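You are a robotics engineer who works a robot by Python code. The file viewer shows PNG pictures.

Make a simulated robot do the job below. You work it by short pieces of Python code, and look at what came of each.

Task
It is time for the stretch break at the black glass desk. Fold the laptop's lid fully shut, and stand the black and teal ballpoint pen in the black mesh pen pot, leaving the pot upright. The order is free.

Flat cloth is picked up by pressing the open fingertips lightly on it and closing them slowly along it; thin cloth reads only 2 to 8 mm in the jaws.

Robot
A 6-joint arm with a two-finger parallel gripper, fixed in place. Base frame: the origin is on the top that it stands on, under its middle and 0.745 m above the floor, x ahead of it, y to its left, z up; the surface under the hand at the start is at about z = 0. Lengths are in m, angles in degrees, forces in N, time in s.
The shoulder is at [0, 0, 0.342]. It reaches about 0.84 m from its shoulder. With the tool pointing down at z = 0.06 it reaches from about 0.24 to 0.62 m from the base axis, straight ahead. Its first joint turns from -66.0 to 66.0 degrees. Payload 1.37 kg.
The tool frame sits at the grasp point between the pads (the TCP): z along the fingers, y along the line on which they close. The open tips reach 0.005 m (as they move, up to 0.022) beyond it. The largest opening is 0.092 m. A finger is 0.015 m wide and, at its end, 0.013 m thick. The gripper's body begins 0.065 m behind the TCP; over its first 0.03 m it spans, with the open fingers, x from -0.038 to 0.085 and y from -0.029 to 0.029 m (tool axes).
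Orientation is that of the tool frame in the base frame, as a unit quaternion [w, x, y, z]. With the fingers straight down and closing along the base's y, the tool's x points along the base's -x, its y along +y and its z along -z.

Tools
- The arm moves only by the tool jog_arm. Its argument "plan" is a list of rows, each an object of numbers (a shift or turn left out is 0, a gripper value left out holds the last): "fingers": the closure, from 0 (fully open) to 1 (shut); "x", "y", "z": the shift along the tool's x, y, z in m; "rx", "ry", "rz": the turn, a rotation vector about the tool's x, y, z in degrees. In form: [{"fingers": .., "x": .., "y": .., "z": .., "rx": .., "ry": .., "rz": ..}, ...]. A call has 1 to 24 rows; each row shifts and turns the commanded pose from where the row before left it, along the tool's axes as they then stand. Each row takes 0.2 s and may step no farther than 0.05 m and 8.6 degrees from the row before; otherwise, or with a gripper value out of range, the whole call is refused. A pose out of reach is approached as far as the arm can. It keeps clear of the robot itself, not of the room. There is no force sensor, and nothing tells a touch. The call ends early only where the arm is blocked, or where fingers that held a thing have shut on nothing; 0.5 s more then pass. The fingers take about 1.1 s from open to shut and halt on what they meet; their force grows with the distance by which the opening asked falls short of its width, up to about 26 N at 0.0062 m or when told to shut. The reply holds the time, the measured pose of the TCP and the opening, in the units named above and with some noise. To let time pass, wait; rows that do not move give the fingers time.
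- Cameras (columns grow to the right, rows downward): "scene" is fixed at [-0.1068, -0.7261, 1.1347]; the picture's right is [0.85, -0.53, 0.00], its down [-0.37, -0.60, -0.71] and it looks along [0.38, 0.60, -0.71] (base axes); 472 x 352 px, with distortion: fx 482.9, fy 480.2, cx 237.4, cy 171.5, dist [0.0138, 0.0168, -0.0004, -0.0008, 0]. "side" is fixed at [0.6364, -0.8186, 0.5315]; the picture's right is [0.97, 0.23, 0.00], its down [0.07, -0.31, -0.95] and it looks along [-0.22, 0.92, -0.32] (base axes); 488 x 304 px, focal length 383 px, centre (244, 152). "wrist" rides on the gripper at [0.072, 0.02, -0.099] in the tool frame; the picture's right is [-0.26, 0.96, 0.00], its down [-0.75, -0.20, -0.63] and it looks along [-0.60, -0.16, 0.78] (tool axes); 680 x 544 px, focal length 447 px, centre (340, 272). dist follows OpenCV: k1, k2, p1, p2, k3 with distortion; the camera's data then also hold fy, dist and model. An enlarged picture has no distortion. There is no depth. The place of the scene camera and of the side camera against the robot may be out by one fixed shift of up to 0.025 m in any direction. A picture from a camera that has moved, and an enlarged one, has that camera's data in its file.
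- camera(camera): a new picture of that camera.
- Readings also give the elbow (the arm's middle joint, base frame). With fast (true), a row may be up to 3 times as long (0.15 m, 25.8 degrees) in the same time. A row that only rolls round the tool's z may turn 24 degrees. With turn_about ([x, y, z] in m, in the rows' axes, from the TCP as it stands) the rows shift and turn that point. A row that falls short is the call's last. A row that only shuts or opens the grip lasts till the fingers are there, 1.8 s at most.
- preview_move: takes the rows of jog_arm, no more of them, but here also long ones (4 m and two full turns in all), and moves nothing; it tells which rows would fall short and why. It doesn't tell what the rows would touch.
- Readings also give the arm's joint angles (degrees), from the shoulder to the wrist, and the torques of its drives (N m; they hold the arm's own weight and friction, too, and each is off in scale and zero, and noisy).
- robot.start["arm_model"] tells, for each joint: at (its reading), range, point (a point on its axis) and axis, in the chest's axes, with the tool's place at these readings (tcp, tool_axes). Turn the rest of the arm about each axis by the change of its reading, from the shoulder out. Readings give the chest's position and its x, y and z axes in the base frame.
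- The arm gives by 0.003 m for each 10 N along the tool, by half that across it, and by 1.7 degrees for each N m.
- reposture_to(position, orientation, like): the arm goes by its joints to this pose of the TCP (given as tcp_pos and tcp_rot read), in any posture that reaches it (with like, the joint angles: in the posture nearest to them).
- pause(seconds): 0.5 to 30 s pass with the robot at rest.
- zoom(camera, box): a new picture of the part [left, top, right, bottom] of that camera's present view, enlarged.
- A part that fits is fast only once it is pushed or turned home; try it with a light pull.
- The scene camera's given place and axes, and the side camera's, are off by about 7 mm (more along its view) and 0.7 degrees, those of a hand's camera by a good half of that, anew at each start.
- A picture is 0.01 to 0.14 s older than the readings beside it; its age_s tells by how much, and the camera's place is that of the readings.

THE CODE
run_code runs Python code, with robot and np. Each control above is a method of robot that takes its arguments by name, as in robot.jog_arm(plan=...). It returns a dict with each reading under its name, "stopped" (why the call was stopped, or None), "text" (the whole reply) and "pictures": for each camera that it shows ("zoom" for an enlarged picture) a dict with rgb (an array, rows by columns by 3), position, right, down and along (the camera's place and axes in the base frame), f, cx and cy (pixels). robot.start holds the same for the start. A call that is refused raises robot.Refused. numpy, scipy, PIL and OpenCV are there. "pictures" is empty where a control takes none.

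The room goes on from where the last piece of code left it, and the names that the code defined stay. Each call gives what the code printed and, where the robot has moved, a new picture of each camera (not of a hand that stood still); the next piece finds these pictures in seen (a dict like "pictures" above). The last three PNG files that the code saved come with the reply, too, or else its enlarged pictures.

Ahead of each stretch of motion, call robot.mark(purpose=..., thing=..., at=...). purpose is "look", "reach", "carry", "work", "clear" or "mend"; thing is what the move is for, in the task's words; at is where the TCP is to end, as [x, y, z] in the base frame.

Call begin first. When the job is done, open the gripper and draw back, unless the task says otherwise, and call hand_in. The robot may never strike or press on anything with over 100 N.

Request:
begin()

```text
The code runs in /workdir/runs/start0.
time: 0.0
tcp_pos: [0.3157, -0.1568, 0.4498]
tcp_rot: [0.001, 0.0, 1.0, 0.0]
width: 0.092
joint angles: [26.4, 6.9, 0.0, 99.5, 0.1, 73.5, -26.3]
joint torques: [0.06, -6.13, -0.07, -3.87, 0.0, 0.06, 0.01]
elbow: [0.0668, -0.0294, 0.6946]
chest position: [-0.001, -0.0002, 0.3424]
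chest axes: [[1.0, 0.0, 0.0], [0.0, 1.0, 0.0], [0.0, 0.0, 1.0]]
at 0 s; pictures: scene, wrist, side
```

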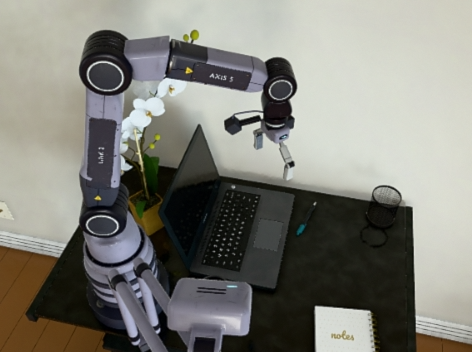

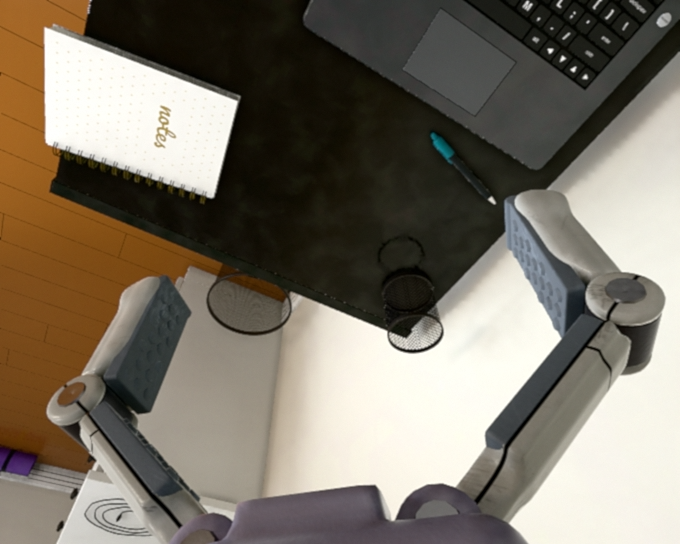

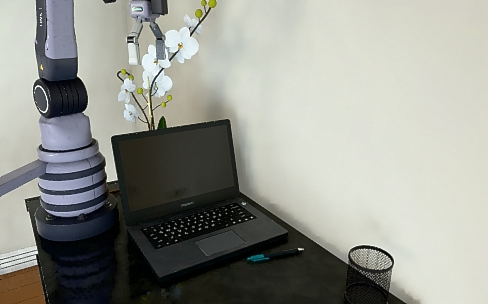

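```python
s=robot.start
for k,v in s.items():
    if k!='pictures': print(k,v)
for k,p in s['pictures'].items():
    print(k,{a:(b if a!='rgb' else b.shape) for a,b in p.items()})
from PIL import Image
z1=robot.zoom(camera='scene',box=[140,100,330,300])
z2=robot.zoom(camera='side',box=[90,100,320,290])
z3=robot.zoom(camera='scene',box=[280,160,420,265])
for z in (z1,z2,z3):
    print(z['text']); print({a:(b if a!='rgb' else b.shape) for a,b in z['pictures']['zoom'].items()})
```

```text
stopped None
text time: 0.0
tcp_pos: [0.3157, -0.1568, 0.4498]
tcp_rot: [0.001, 0.0, 1.0, 0.0]
width: 0.092
joint angles: [26.4, 6.9, 0.0, 99.5, 0.1, 73.5, -26.3]
joint torques: [0.06, -6.13, -0.07, -3.87, 0.0, 0.06, 0.01]
elbow: [0.0668, -0.0294, 0.6946]
chest position: [-0.001, -0.0002, 0.3424]
chest axes: [[1.0, 0.0, 0.0], [0.0, 1.0, 0.0], [0.0, 0.0, 1.0]]
time 0.0
tcp_pos [0.3157, -0.1568, 0.4498]
tcp_rot [0.001, 0.0, 1.0, 0.0]
width 0.092
joint angles [26.4, 6.9, 0.0, 99.5, 0.1, 73.5, -26.3]
joint torques [0.06, -6.13, -0.07, -3.87, 0.0, 0.06, 0.01]
elbow [0.0668, -0.0294, 0.6946]
chest position [-0.001, -0.0002, 0.3424]
chest axes [[1.0, 0.0, 0.0], [0.0, 1.0, 0.0], [0.0, 0.0, 1.0]]
arm_model {'at': [26.35, 6.88, 0.0, 99.47, 0.05, 73.54, -26.33], 'range': [[-64.0, 64.0], [-84.0, 118.0], [0.0, 0.0], [2.0, 147.0], [-164.0, 164.0], [-115.0, 115.0], [-172.0, 172.0]], 'point': [[0.0, 0.0, -0.122], [0.0, 0.0, 0.0], [0.0115, -0.0057, 0.1068], [0.0656, -0.0325, 0.3522], [0.1508, -0.0747, 0.3561], [0.3154, -0.1563, 0.3021], [0.3156, -0.1563, 0.2341]], 'axis': [[0.0, 0.0, -1.0], [0.4439, 0.8961, 0.0], [0.0, 0.0, 0.0], [0.4439, 0.8961, 0.0], [0.8598, -0.426, -0.2815], [0.4441, 0.896, 0.0009], [0.002, 0.0, -1.0]], 'slides': [False, False, False, False, False, False, False], 'tcp': [0.3158, -0.1563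, 0.1081], 'tool_axes': [[-1.0, 0.0006, -0.002], [0.0006, 1.0, 0.0], [0.002, 0.0, -1.0]]}
scene {'position': array([-0.1068, -0.7261,  1.1347]), 'right': array([ 0.8484, -0.5293,  0.    ]), 'down': array([-0.3734, -0.5985, -0.7088]), 'along': array([ 0.3752,  0.6014, -0.7054]), 'f': 482.9, 'cx': 237.4, 'cy': 171.5, 'fy': 480.2, 'dist': array([ 0.0138,  0.0168, -0.0004, -0.0008,  0.    ]), 'model': 'radial', 'age_s': 0.064, 'rgb': (352, 472, 3)}
wrist {'position': array([ 0.2428, -0.1377,  0.5487]), 'right': array([0.2623, 0.965 , 0.0013]), 'down': array([ 0.7524, -0.2054,  0.6258]), 'along': array([ 0.6043, -0.1631, -0.7799]), 'f': 447.3, 'cx': 340.0, 'cy': 272.0, 'age_s': 0.048, 'rgb': (544, 680, 3)}
side {'position': array([ 0.6364, -0.8186,  0.5315]), 'right': array([0.9737, 0.2276, 0.    ]), 'down': array([ 0.0735, -0.3143, -0.9465]), 'along': array([-0.2155,  0.9216, -0.3227]), 'f': 382.7, 'cx': 244.0, 'cy': 152.0, 'age_s': 0.098, 'rgb': (304, 488, 3)}
1.75 times; it has an f, cx and cy of its own
{'position': array([-0.1068, -0.7261,  1.1347]), 'right': array([ 0.8484, -0.5293,  0.    ]), 'down': array([-0.3734, -0.5985, -0.7088]), 'along': array([ 0.3752,  0.6014, -0.7054]), 'f': 842.9, 'cx': 240.0, 'cy': 125.3, 'age_s': 0.064, 'rgb': (351, 472, 3)}
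1.60 times; it has an f, cx and cy of its own
{'position': array([ 0.6364, -0.8186,  0.5315]), 'right': array([0.9737, 0.2276, 0.    ]), 'down': array([ 0.0735, -0.3143, -0.9465]), 'along': array([-0.2155,  0.9216, -0.3227]), 'f': 612.3, 'cx': 306.4, 'cy': 83.2, 'age_s': 0.098, 'rgb': (304, 488, 3)}
3.32 times; it has an f, cx and cy of its own
{'position': array([-0.1068, -0.7261,  1.1347]), 'right': array([ 0.8484, -0.5293,  0.    ]), 'down': array([-0.3734, -0.5985, -0.7088]), 'along': array([ 0.3752,  0.6014, -0.7054]), 'f': 1605.4, 'cx': -138.1, 'cy': 38.3, 'age_s': 0.064, 'rgb': (351, 472, 3)}
at 0 s; pictures: 002_zoom.png, 003_zoom.png, 004_zoom.png
```

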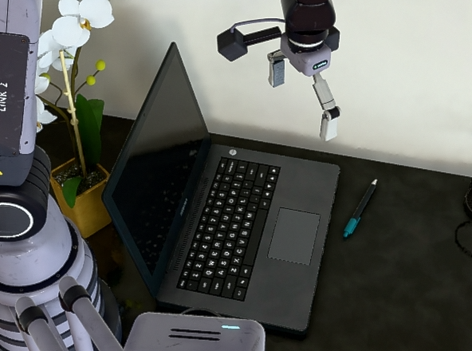

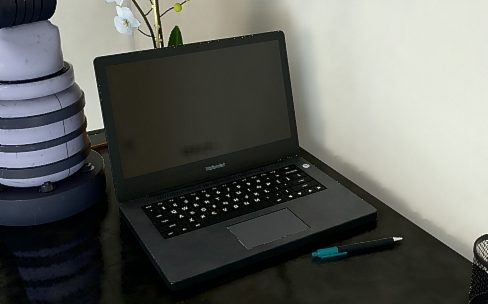

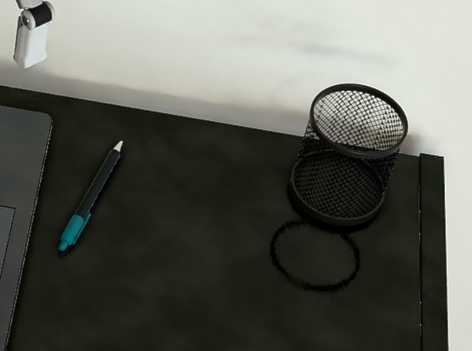

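```python
import cv2
from PIL import Image, ImageDraw
from scipy.spatial.transform import Rotation as Rot
def ray(p,u,v):
    if 'dist' in p:
        K=np.array([[p['f'],0,p['cx']],[0,p['fy'],p['cy']],[0,0,1]])
        x,y=cv2.undistortPoints(np.array([[[u,v]]],float),K,np.array(p['dist']))[0,0]
    else:
        x=(u-p['cx'])/p['f'];y=(v-p['cy'])/p['f']
    d=np.array(p['along'])+x*np.array(p['right'])+y*np.array(p['down'])
    return np.array(p['position']),d/np.linalg.norm(d)
def onz(p,u,v,z=0):
    o,d=ray(p,u,v);return o+d*(z-o[2])/d[2]
def tri(*rs):
    A=np.zeros((3,3));b=np.zeros(3)
    for o,d in rs:
        M=np.eye(3)-np.outer(d,d);A+=M;b+=M@o
    X=np.linalg.solve(A,b)
    return X.round(4),[round(float(np.linalg.norm(np.cross(X-o,d))),4) for o,d in rs]
def proj(p,X):
    X=np.array(X)-p['position'];z=X@p['along']
    return np.array([p['cx']+p['f']*(X@p['right'])/z,p['cy']+p.get('fy',p['f'])*(X@p['down'])/z]).T
def Z(cam,box,name=None,sc=2,gamma=0.6):
    p=robot.zoom(camera=cam,box=box)['pictures']['zoom']
    if name: show(p,name,sc,gamma)
    return p
def show(p,name,sc=2,gamma=0.6,pts=None,grid=True):
    a=(255*(p['rgb']/255.)**gamma).astype(np.uint8)
    im=Image.fromarray(a).resize((int(a.shape[1]*sc),int(a.shape[0]*sc)),Image.BICUBIC)
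    d=ImageDraw.Draw(im)
    if pts is not None:
        for X in pts:
            u,v=proj(p,X)*sc
            d.ellipse([u-2,v-2,u+2,v+2],fill=(255,0,0))
    im.save(name+'.png')
np.set_printoptions(precision=4,suppress=True)
A1=Z('scene',[140,115,320,300],'a1')
A2=Z('side',[95,110,315,290],'a2')
show(s['pictures']['wrist'],'a3',2)
```

```text
at 0 s; pictures: a1.png, a2.png, a3.png
```

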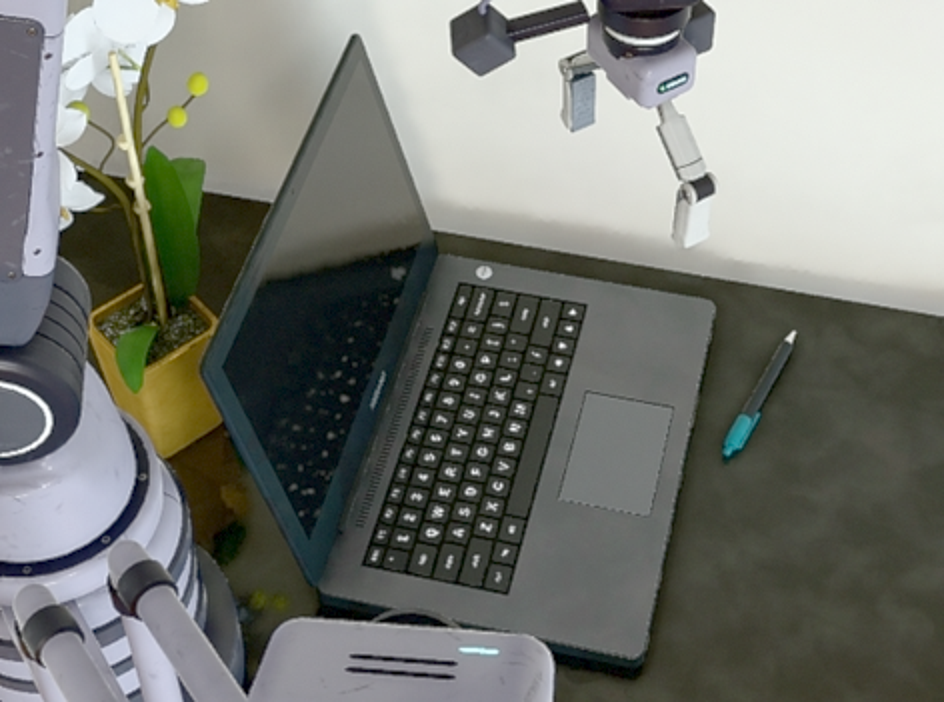

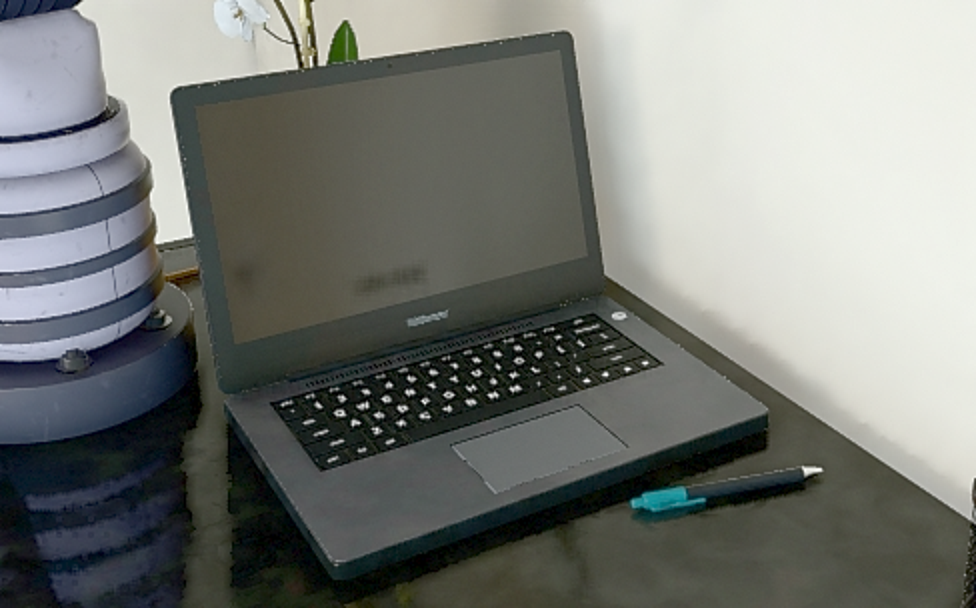

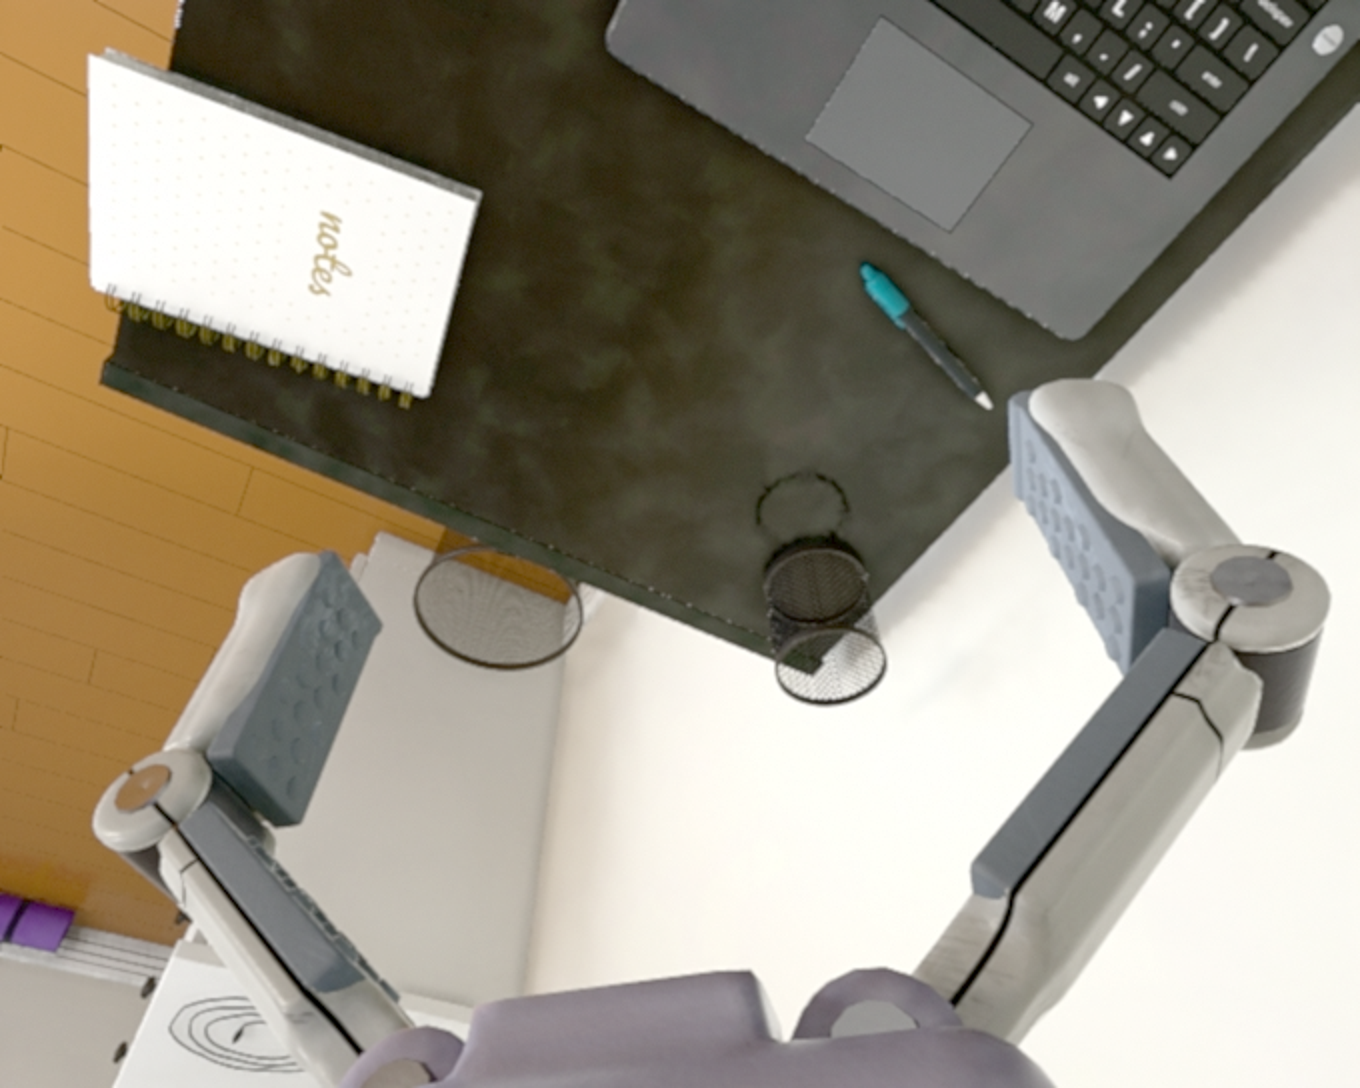

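```python
W0=s['pictures']['wrist']
obs={
'pentip':[(A1,795,331),(A2,823,469),(W0,991,408)],
'penend':[(A1,726,457),(A2,631,504),(W0,864,267)],
'tp_bl':[(A1,558,499),(A2,451,446),(W0,881,17)],
'tp_br':[(A1,586,391),(A2,579,404),(W0,1032,125)],
'tp_fr':[(A1,674,406),(A2,628,447),(W0,950,231)],
'tp_fl':[(A1,650,515),(A2,495,494),(W0,805,138)],
'power':[(A1,484,272),(A2,619,315),(W0,1327,39)],
'kb_fr':[(A1,587,304),(A2,664,365),(W0,1171,178)],
'kb_fl':[(A1,508,595),(A2,322,472)],
'kb_bl':[(A1,362,565),(A2,270,404)],
'kb_br':[(A1,458,283),(A2,594,313)],
'base_fr':[(A1,718,300),(A2,772,409),(W0,1078,345)],
'base_fl':[(A1,644,661),(A2,333,567),(W0,602,50)],
'lid_l':[(A1,201,372),(A2,170,88)],
'lid_r':[(A1,358,33),(A2,571,30)],
'scr_tl':[(A1,222,367),(A2,195,106)],
'scr_tr':[(A1,360,58),(A2,561,50)],
'scr_bl':[(A1,309,540),(A2,235,344)],
'scr_br':[(A1,422,238),(A2,587,256)],
}
for k,o in obs.items():
    print(k,*tri(*[ray(p,u/2,v/2) for p,u,v in o]))
B1=Z('scene',[350,175,420,255],'a1')
B2=Z('side',[330,235,410,304],'a2')
B3=Z('wrist',[360,230,460,360],'a3')
```

```text
pentip [ 0.6015 -0.0195  0.0228] [0.0136, 0.0056, 0.0093]
penend [ 0.4795 -0.0903  0.0224] [0.0122, 0.0059, 0.0088]
tp_bl [ 0.3449 -0.0659  0.0362] [0.0106, 0.0084, 0.0073]
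tp_br [0.4177 0.0064 0.0382] [0.0114, 0.007, 0.0076]
tp_fr [ 0.4662 -0.04    0.0359] [0.0131, 0.0069, 0.0089]
tp_fl [ 0.3931 -0.1126  0.0343] [0.0123, 0.0083, 0.0083]
power [0.4141 0.1495 0.0434] [0.0116, 0.0073, 0.0073]
kb_fr [0.4675 0.0805 0.0382] [0.0128, 0.0071, 0.0084]
kb_fl [ 0.2732 -0.127   0.0437] [0.0069, 0.0069]
kb_bl [ 0.1975 -0.0531  0.0447] [0.0082, 0.0082]
kb_br [0.3943 0.1444 0.0459] [0.008, 0.008]
base_fr [0.5596 0.0309 0.0374] [0.0141, 0.0065, 0.0095]
base_fl [ 0.322  -0.2071  0.0321] [0.0109, 0.0091, 0.0084]
lid_l [ 0.1186 -0.0154  0.2704] [0.0061, 0.0061]
lid_r [0.3563 0.2192 0.2719] [0.0077, 0.0077]
scr_tl [ 0.1342 -0.0088  0.2568] [0.0074, 0.0074]
scr_tr [0.3508 0.2081 0.2573] [0.0083, 0.0083]
scr_bl [ 0.1655 -0.0395  0.0832] [0.008, 0.008]
scr_br [0.3795 0.1743 0.0827] [0.0063, 0.0063]
at 0 s; pictures: a1.png, a2.png, a3.png
```

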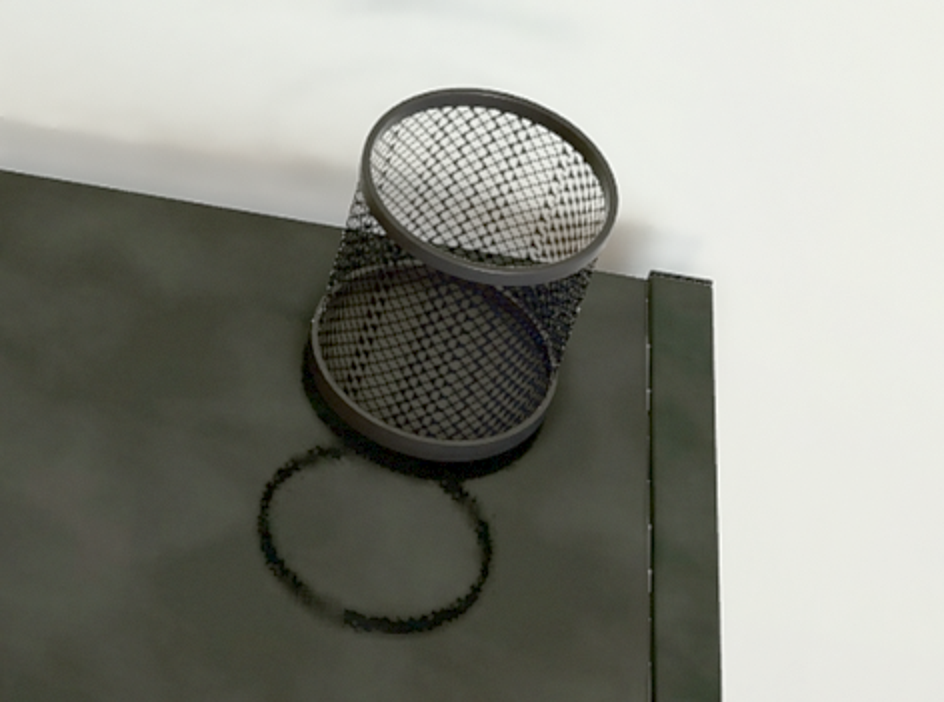

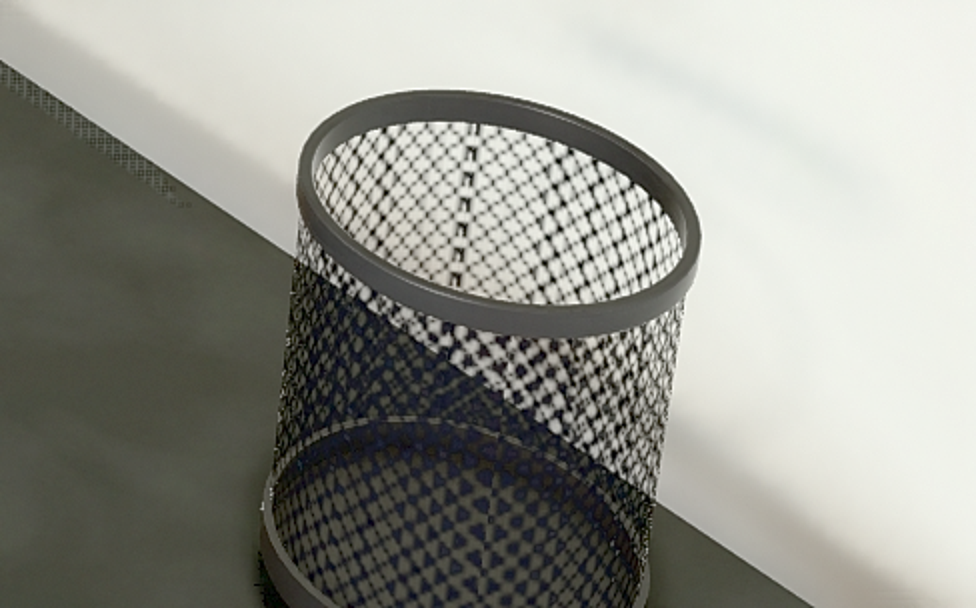

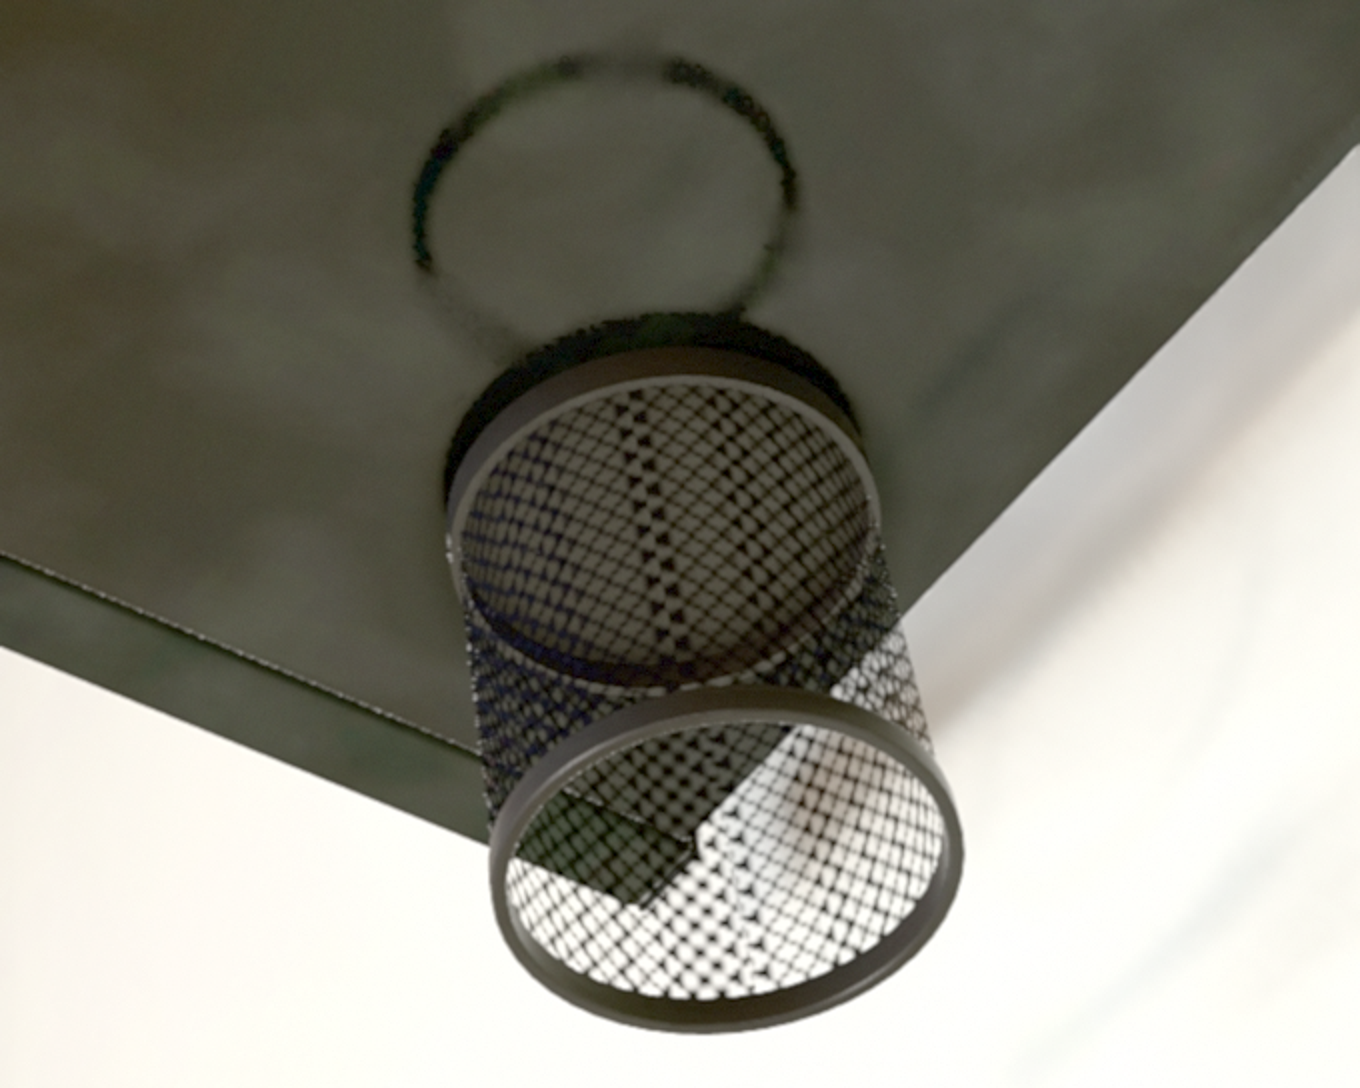

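```python
obs['pot_top']=[(B1,491,180),(B2,500,199),(B3,727,870)]
obs['desk_c']=[(B1,712,281),(B3,634,908)]
for k in ['pot_top','desk_c']:
    print(k,*tri(*[ray(p,u/2,v/2) for p,u,v in obs[k]]))
C1=Z('scene',[215,100,315,190]);C2=Z('side',[110,0,190,70])
tp=np.array(s['tcp_pos'])
pts=[tp,tp+[0,.046,0],tp+[0,-.046,0],tp+[0,.046,-.005],tp+[0,-.046,-.005],W0['position'],tp+[0,0,.065]]
show(C1,'a1',pts=pts);show(C2,'a2',pts=pts);show(W0,'a3',pts=pts[:5])
```

```text
pot_top [ 0.7347 -0.1602  0.1084] [0.014, 0.0051, 0.0102]
desk_c [ 0.871  -0.18   -0.0107] [0.0098, 0.0098]
at 0 s; pictures: a1.png, a2.png, a3.png
```

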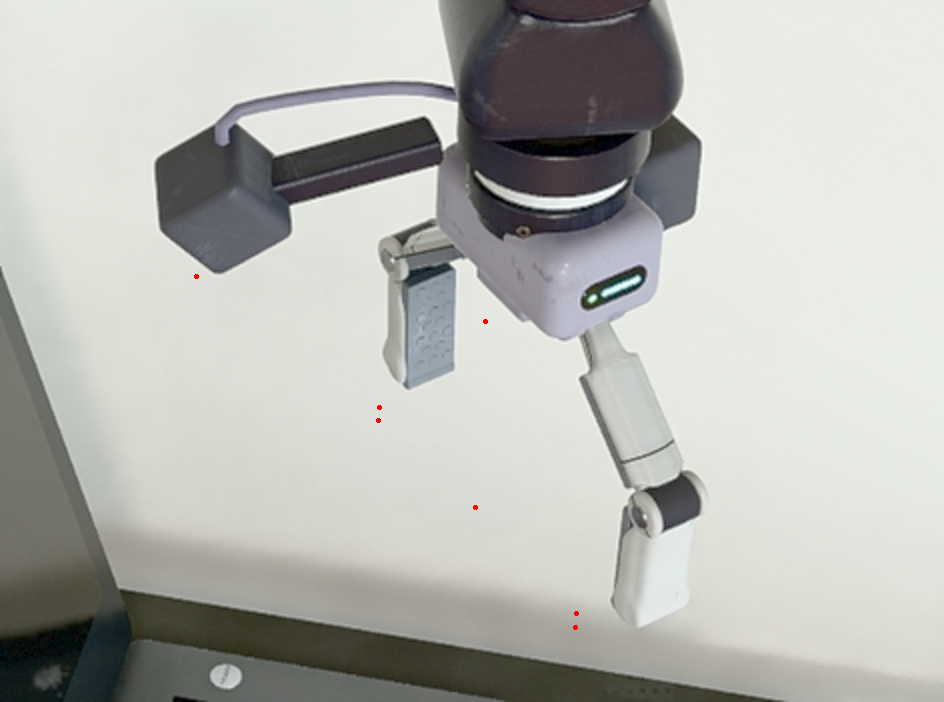

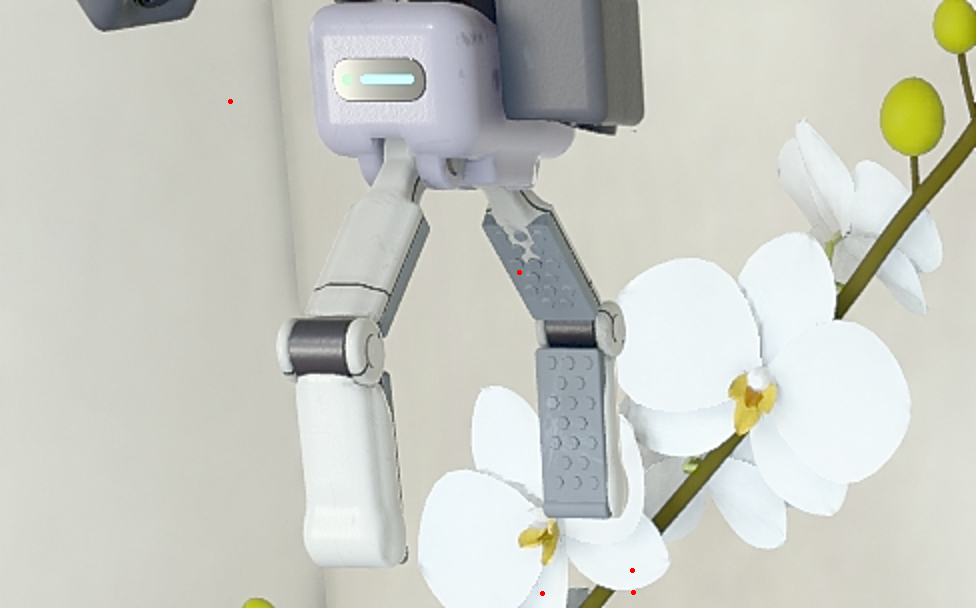

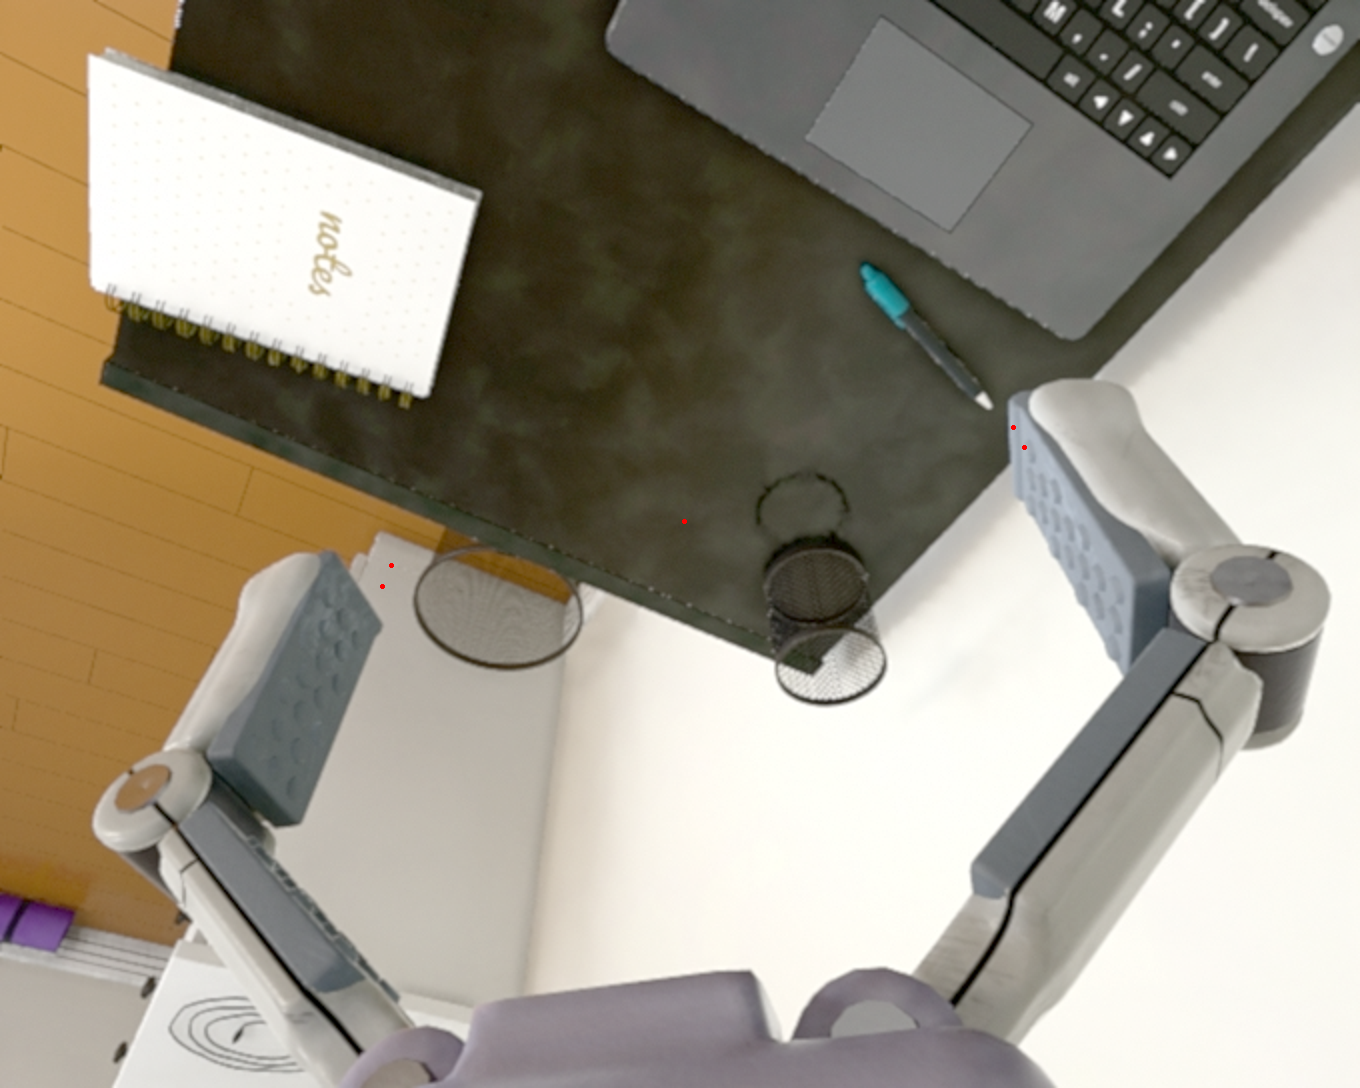

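```python
from scipy.optimize import least_squares
def Rq(q): return Rot.from_quat([q[1],q[2],q[3],q[0]]).as_matrix()
def camname(p):
    for n in ('scene','side'):
        if np.linalg.norm(p['position']-s['pictures'][n]['position'])<1e-3: return n
    return 'wrist'
CI={'scene':0,'side':1,'wrist':2}
CAL=np.zeros((3,6))
def corr(p,cal=None):
    if p.get('corr'): return p
    c=(CAL if cal is None else cal)[CI[camname(p)]]
    M=np.array([p['right'],p['down'],p['along']]).T
    M2=M@Rot.from_rotvec(c[3:]).as_matrix()
    q=dict(p);q['position']=p['position']+M@c[:3];q['right'],q['down'],q['along']=M2.T;q['corr']=True
    return q
R0=Rq(s['tcp_rot'])
def T0(x,y,z): return tp+R0@np.array([x,y,z])
ctrl=[(T0(.007,.046,.005),C1,408,388),(T0(-.007,.046,.005),C1,454,371),(T0(.007,-.046,.005),C1,613,605),
(T0(.007,.046,.005),C2,545,517),(T0(-.007,.046,.005),C2,610,518),(T0(-.007,-.046,.005),C2,407,561),
(T0(.007,.046,.005),W0,1010,400),(T0(-.007,.046,.005),W0,1016,497),(T0(.007,-.046,.005),W0,335,553),(T0(-.007,-.046,.005),W0,382,626)]
deck=['tp_bl','tp_br','tp_fr','tp_fl','power','kb_fr','kb_fl','kb_bl','kb_br']
loose={'base_fr':3,'base_fl':3,'lid_l':3,'lid_r':3,'pot_top':2,'desk_c':2}
def BA(zprior=True,verbose=True):
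    global CAL,P
    keys=list(obs)
    X0=np.array([tri(*[ray(corr(p),u/2,v/2) for p,u,v in obs[k]])[0] for k in keys])
    def res(x):
        cal=x[:18].reshape(3,6);X=dict(zip(keys,x[18:].reshape(-1,3)));r=[]
        cache={}
        def cc(p):
            if id(p) not in cache: cache[id(p)]=corr(p,cal)
            return cache[id(p)]
        for k in keys:
            for p,u,v in obs[k]:
                d=np.linalg.norm(X[k]-p['position'])
                sg=np.hypot(0.7,p['f']*0.0004/d)*loose.get(k,1)
                r+=list((proj(cc(p),X[k])-[u/2,v/2])/sg)
        for Y,p,u,v in ctrl:
            d=np.linalg.norm(Y-p['position']);sg=np.hypot(0.8,p['f']*0.0008/d)
            r+=list((proj(cc(p),Y)-[u/2,v/2])/sg)
        for i in (0,1): r+=list(cal[i,:3]/0.015)+list(cal[i,3:]/np.radians(.6))
        r+=list(cal[2,:3]/0.004)+list(cal[2,3:]/np.radians(.35))
        zs=np.array([X[k][2] for k in deck]);r+=list((zs-zs.mean())/0.0005)
        if zprior: r+=[(X['pentip'][2]-.0055)/.002,(X['penend'][2]-.0055)/.002]
        return np.array(r)
    o=least_squares(res,np.r_[CAL.ravel(),X0.ravel()],loss='soft_l1',x_scale=0.01)
    CAL=o.x[:18].reshape(3,6);P=dict(zip(keys,o.x[18:].reshape(-1,3)))
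    print('cost',o.cost,len(o.fun));print(CAL[:,:3],np.degrees(CAL[:,3:]))
    if verbose:
        for k in keys: print(k,P[k],tri(*[ray(corr(p),u/2,v/2) for p,u,v in obs[k]])[1])
BA(False);BA(True)
```

```text
cost 14.211962833193176 153
[[-0.0042  0.0023  0.0315]
 [ 0.0002  0.0098  0.03  ]
 [ 0.0021 -0.0037  0.0058]] [[-0.4296 -0.489  -0.1005]
 [-0.0286  0.4198  0.1894]
 [-0.0818  0.1458 -0.0264]]
pentip [ 0.5979 -0.0109  0.0104] [0.0003, 0.0002, 0.0005]
penend [ 0.4772 -0.0811  0.0104] [0.0015, 0.0009, 0.0007]
tp_bl [ 0.3442 -0.056   0.0216] [0.0004, 0.0004, 0.0006]
tp_br [0.4169 0.0172 0.0217] [0.0005, 0.0001, 0.0004]
tp_fr [ 0.4644 -0.0304  0.0216] [0.0009, 0.0004, 0.0005]
tp_fl [ 0.3916 -0.1033  0.0216] [0.0009, 0.0009, 0.0002]
power [0.4142 0.1646 0.0217] [0.0003, 0.0001, 0.0003]
kb_fr [0.4663 0.0918 0.0215] [0.0006, 0.0006, 0.0]
kb_fl [ 0.27   -0.1058  0.0216] [0.0001, 0.0001]
kb_bl [ 0.1946 -0.0312  0.0216] [0.0006, 0.0006]
kb_br [0.3911 0.1665 0.0215] [0.0003, 0.0003]
base_fr [0.5573 0.0409 0.0227] [0.0011, 0.0009, 0.0013]
base_fl [ 0.3211 -0.1977  0.0215] [0.0007, 0.0008, 0.0012]
lid_l [0.1175 0.0058 0.2476] [0.0012, 0.0012]
lid_r [0.3545 0.2414 0.2468] [0.0004, 0.0004]
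scr_tl [0.133  0.0124 0.2341] [0.0001, 0.0001]
scr_tr [0.349  0.2303 0.2324] [0.0002, 0.0002]
scr_bl [ 0.163  -0.0179  0.0605] [0.0003, 0.0003]
scr_br [0.3768 0.198  0.0573] [0.0021, 0.0021]
pot_top [ 0.7266 -0.1527  0.0997] [0.0002, 0.0004, 0.0003]
desk_c [ 0.8332 -0.1766  0.0073] [0.0002, 0.0002]
cost 14.56444884926422 155
[[-0.0049  0.0018  0.0235]
 [ 0.0016  0.011   0.0232]
 [ 0.002  -0.0037  0.0057]] [[-0.4683 -0.4738 -0.1036]
 [-0.0632  0.4384  0.1977]
 [-0.0602  0.1678 -0.0433]]
pentip [ 0.6008 -0.0095  0.0057] [0.0004, 0.0001, 0.0004]
penend [ 0.4789 -0.0804  0.0058] [0.0015, 0.0009, 0.0007]
tp_bl [ 0.3446 -0.0552  0.0173] [0.0004, 0.0004, 0.0007]
tp_br [0.418  0.0186 0.0174] [0.0005, 0.0001, 0.0004]
tp_fr [ 0.4659 -0.0294  0.0173] [0.0009, 0.0004, 0.0005]
tp_fl [ 0.3925 -0.1029  0.0173] [0.001, 0.001, 0.0001]
power [0.4153 0.1673 0.0174] [0.0003, 0.0001, 0.0003]
kb_fr [0.4679 0.0939 0.0172] [0.0005, 0.0005, 0.0001]
kb_fl [ 0.2697 -0.1055  0.0173] [0.0001, 0.0001]
kb_bl [ 0.1936 -0.0302  0.0174] [0.0006, 0.0006]
kb_br [0.392  0.1692 0.0172] [0.0003, 0.0003]
base_fr [0.5598 0.0427 0.0183] [0.0011, 0.0009, 0.0013]
base_fl [ 0.3214 -0.1982  0.0173] [0.0007, 0.001, 0.0014]
lid_l [0.1158 0.007  0.2456] [0.0012, 0.0012]
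lid_r [0.3551 0.2448 0.2446] [0.0005, 0.0005]
scr_tl [0.1315 0.0138 0.232 ] [0.0001, 0.0001]
scr_tr [0.3495 0.2337 0.23  ] [0.0001, 0.0001]
scr_bl [ 0.1617 -0.0169  0.0568] [0.0004, 0.0004]
scr_br [0.3776 0.2011 0.0533] [0.0022, 0.0022]
pot_top [ 0.7307 -0.1525  0.0959] [0.0003, 0.0005, 0.0004]
desk_c [ 0.8385 -0.1766  0.0022] [0.0002, 0.0002]
at 0 s; pictures: none, as the robot has not moved
```

```python
D1=Z('scene',[90,20,230,160],'a1',gamma=1)
D2=Z('side',[105,0,235,135],'a2',gamma=1)
D3=Z('side',[110,195,190,290],'a3',gamma=0.45)
```

```text
at 0 s; pictures: a1.png, a2.png, a3.png
```

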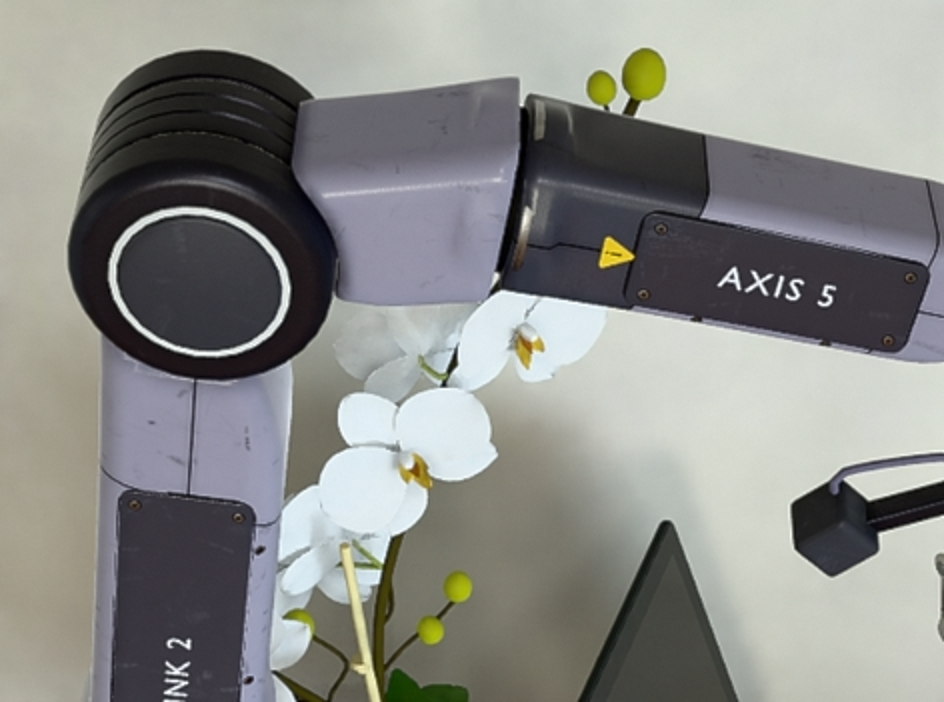

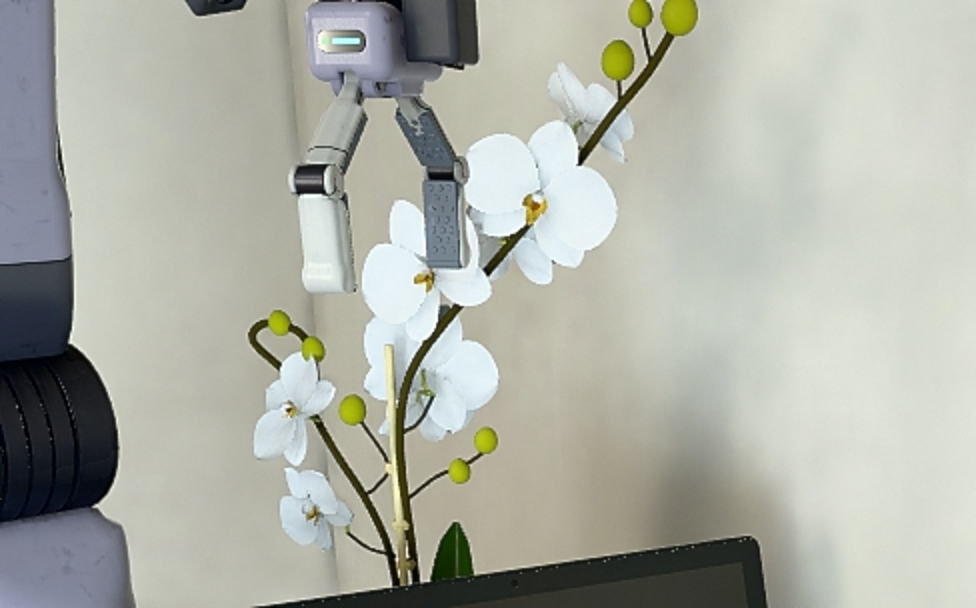

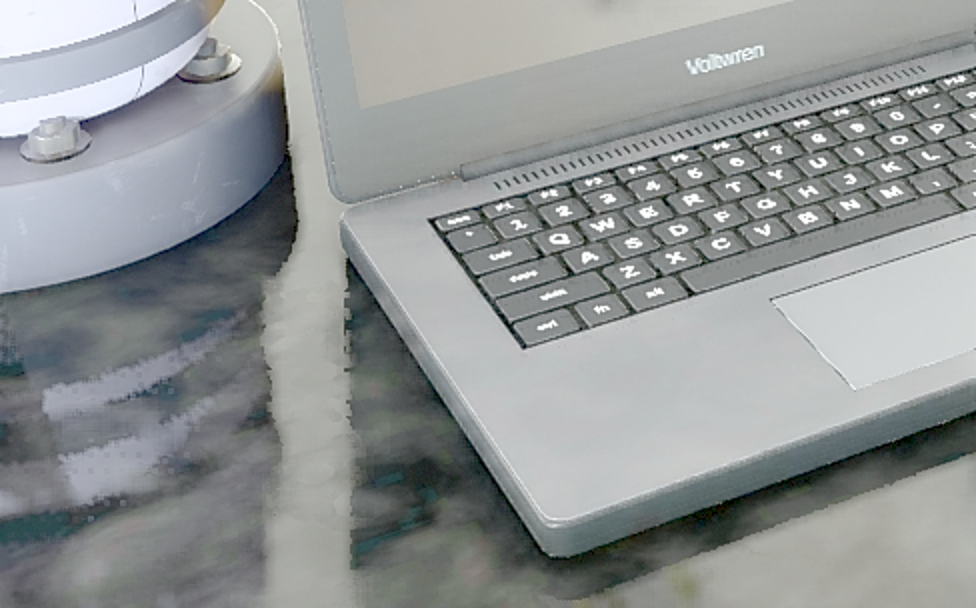

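```python
hv=P['kb_br']-P['kb_bl'];hv[2]=0;hv/=np.linalg.norm(hv);fv=np.array([hv[1],-hv[0],0]);zv=np.array([0,0,1.])
print(hv,np.degrees(np.arctan2(hv[1],hv[0])))
def L(X): return np.array([X@hv,X@fv,X[2]])
def t2(*o): return tri(*[ray(corr(p),u/2,v/2) for p,u,v in o])
for n,o in {'fl1':[(D1,528,346),(D2,535,208)],'fl2':[(D1,414,468),(D2,425,280)],'bud':[(D1,643,73),(D2,679,15)],'bud2':[(D1,457,586),(D2,486,440)],'stake':[(D1,346,546),(D2,389,346)],'leaf':[(A1,152,147),(A2,345,20)]}.items():
    X,e=t2(*o);print(n,X,L(X),e)
for k in P: print(k,L(P[k]))
for n,(u,v,z) in {'back_l':(338,210,.0173),'front_l':(548,530,.0173),'front_l_bot':(552,560,.0),'hinge':(463,172,.021),'lidbot':(338,200,.02)}.items():
    print(n,L(onz(corr(D3),u/2,v/2,z)))
E1=Z('scene',[150,190,220,285],'a1',gamma=0.45)
E2=Z('scene',[285,195,330,240],'a2',gamma=0.6)
E3=Z('side',[240,235,312,275],'a3',gamma=0.6)
```

```text
[0.7053 0.7089 0.    ] 45.148112401287236
fl1 [0.2491 0.1624 0.4526] [0.2908 0.0621 0.4526] [0.0004, 0.0004]
fl2 [0.1818 0.1554 0.4122] [0.2384 0.0193 0.4122] [0.0014, 0.0014]
bud [0.3308 0.1875 0.5564] [0.3662 0.1023 0.5564] [0.0008, 0.0008]
bud2 [0.2021 0.1795 0.3132] [0.2698 0.0167 0.3132] [0.0002, 0.0002]
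stake [0.1474 0.1704 0.3703] [ 0.2248 -0.0157  0.3703] [0.0005, 0.0005]
leaf [0.169  0.1987 0.2556] [ 0.2601 -0.0203  0.2556] [0.0006, 0.0006]
pentip [0.417  0.4327 0.0057]
penend [0.2808 0.3962 0.0058]
tp_bl [0.2039 0.2833 0.0173]
tp_br [0.308  0.2832 0.0174]
tp_fr [0.3078 0.351  0.0173]
tp_fl [0.2038 0.3508 0.0173]
power [0.4115 0.1764 0.0174]
kb_fr [0.3966 0.2654 0.0172]
kb_fl [0.1154 0.2656 0.0173]
kb_bl [0.1151 0.1586 0.0174]
kb_br [0.3964 0.1586 0.0172]
base_fr [0.425  0.3668 0.0183]
base_fl [0.0862 0.3676 0.0173]
lid_l [0.0867 0.0772 0.2456]
lid_r [0.424  0.079  0.2446]
scr_tl [0.1025 0.0835 0.232 ]
scr_tr [0.4121 0.083  0.23  ]
scr_bl [0.1021 0.1266 0.0568]
scr_br [0.4089 0.1258 0.0533]
pot_top [0.4072 0.6255 0.0959]
desk_c [0.4662 0.719  0.0022]
back_l [0.0876 0.1308 0.0173]
front_l [0.0858 0.3668 0.0173]
front_l_bot [0.0886 0.3596 0.    ]
hinge [0.1376 0.1345 0.021 ]
lidbot [0.0888 0.1279 0.02  ]
at 0 s; pictures: a1.png, a2.png, a3.png
```

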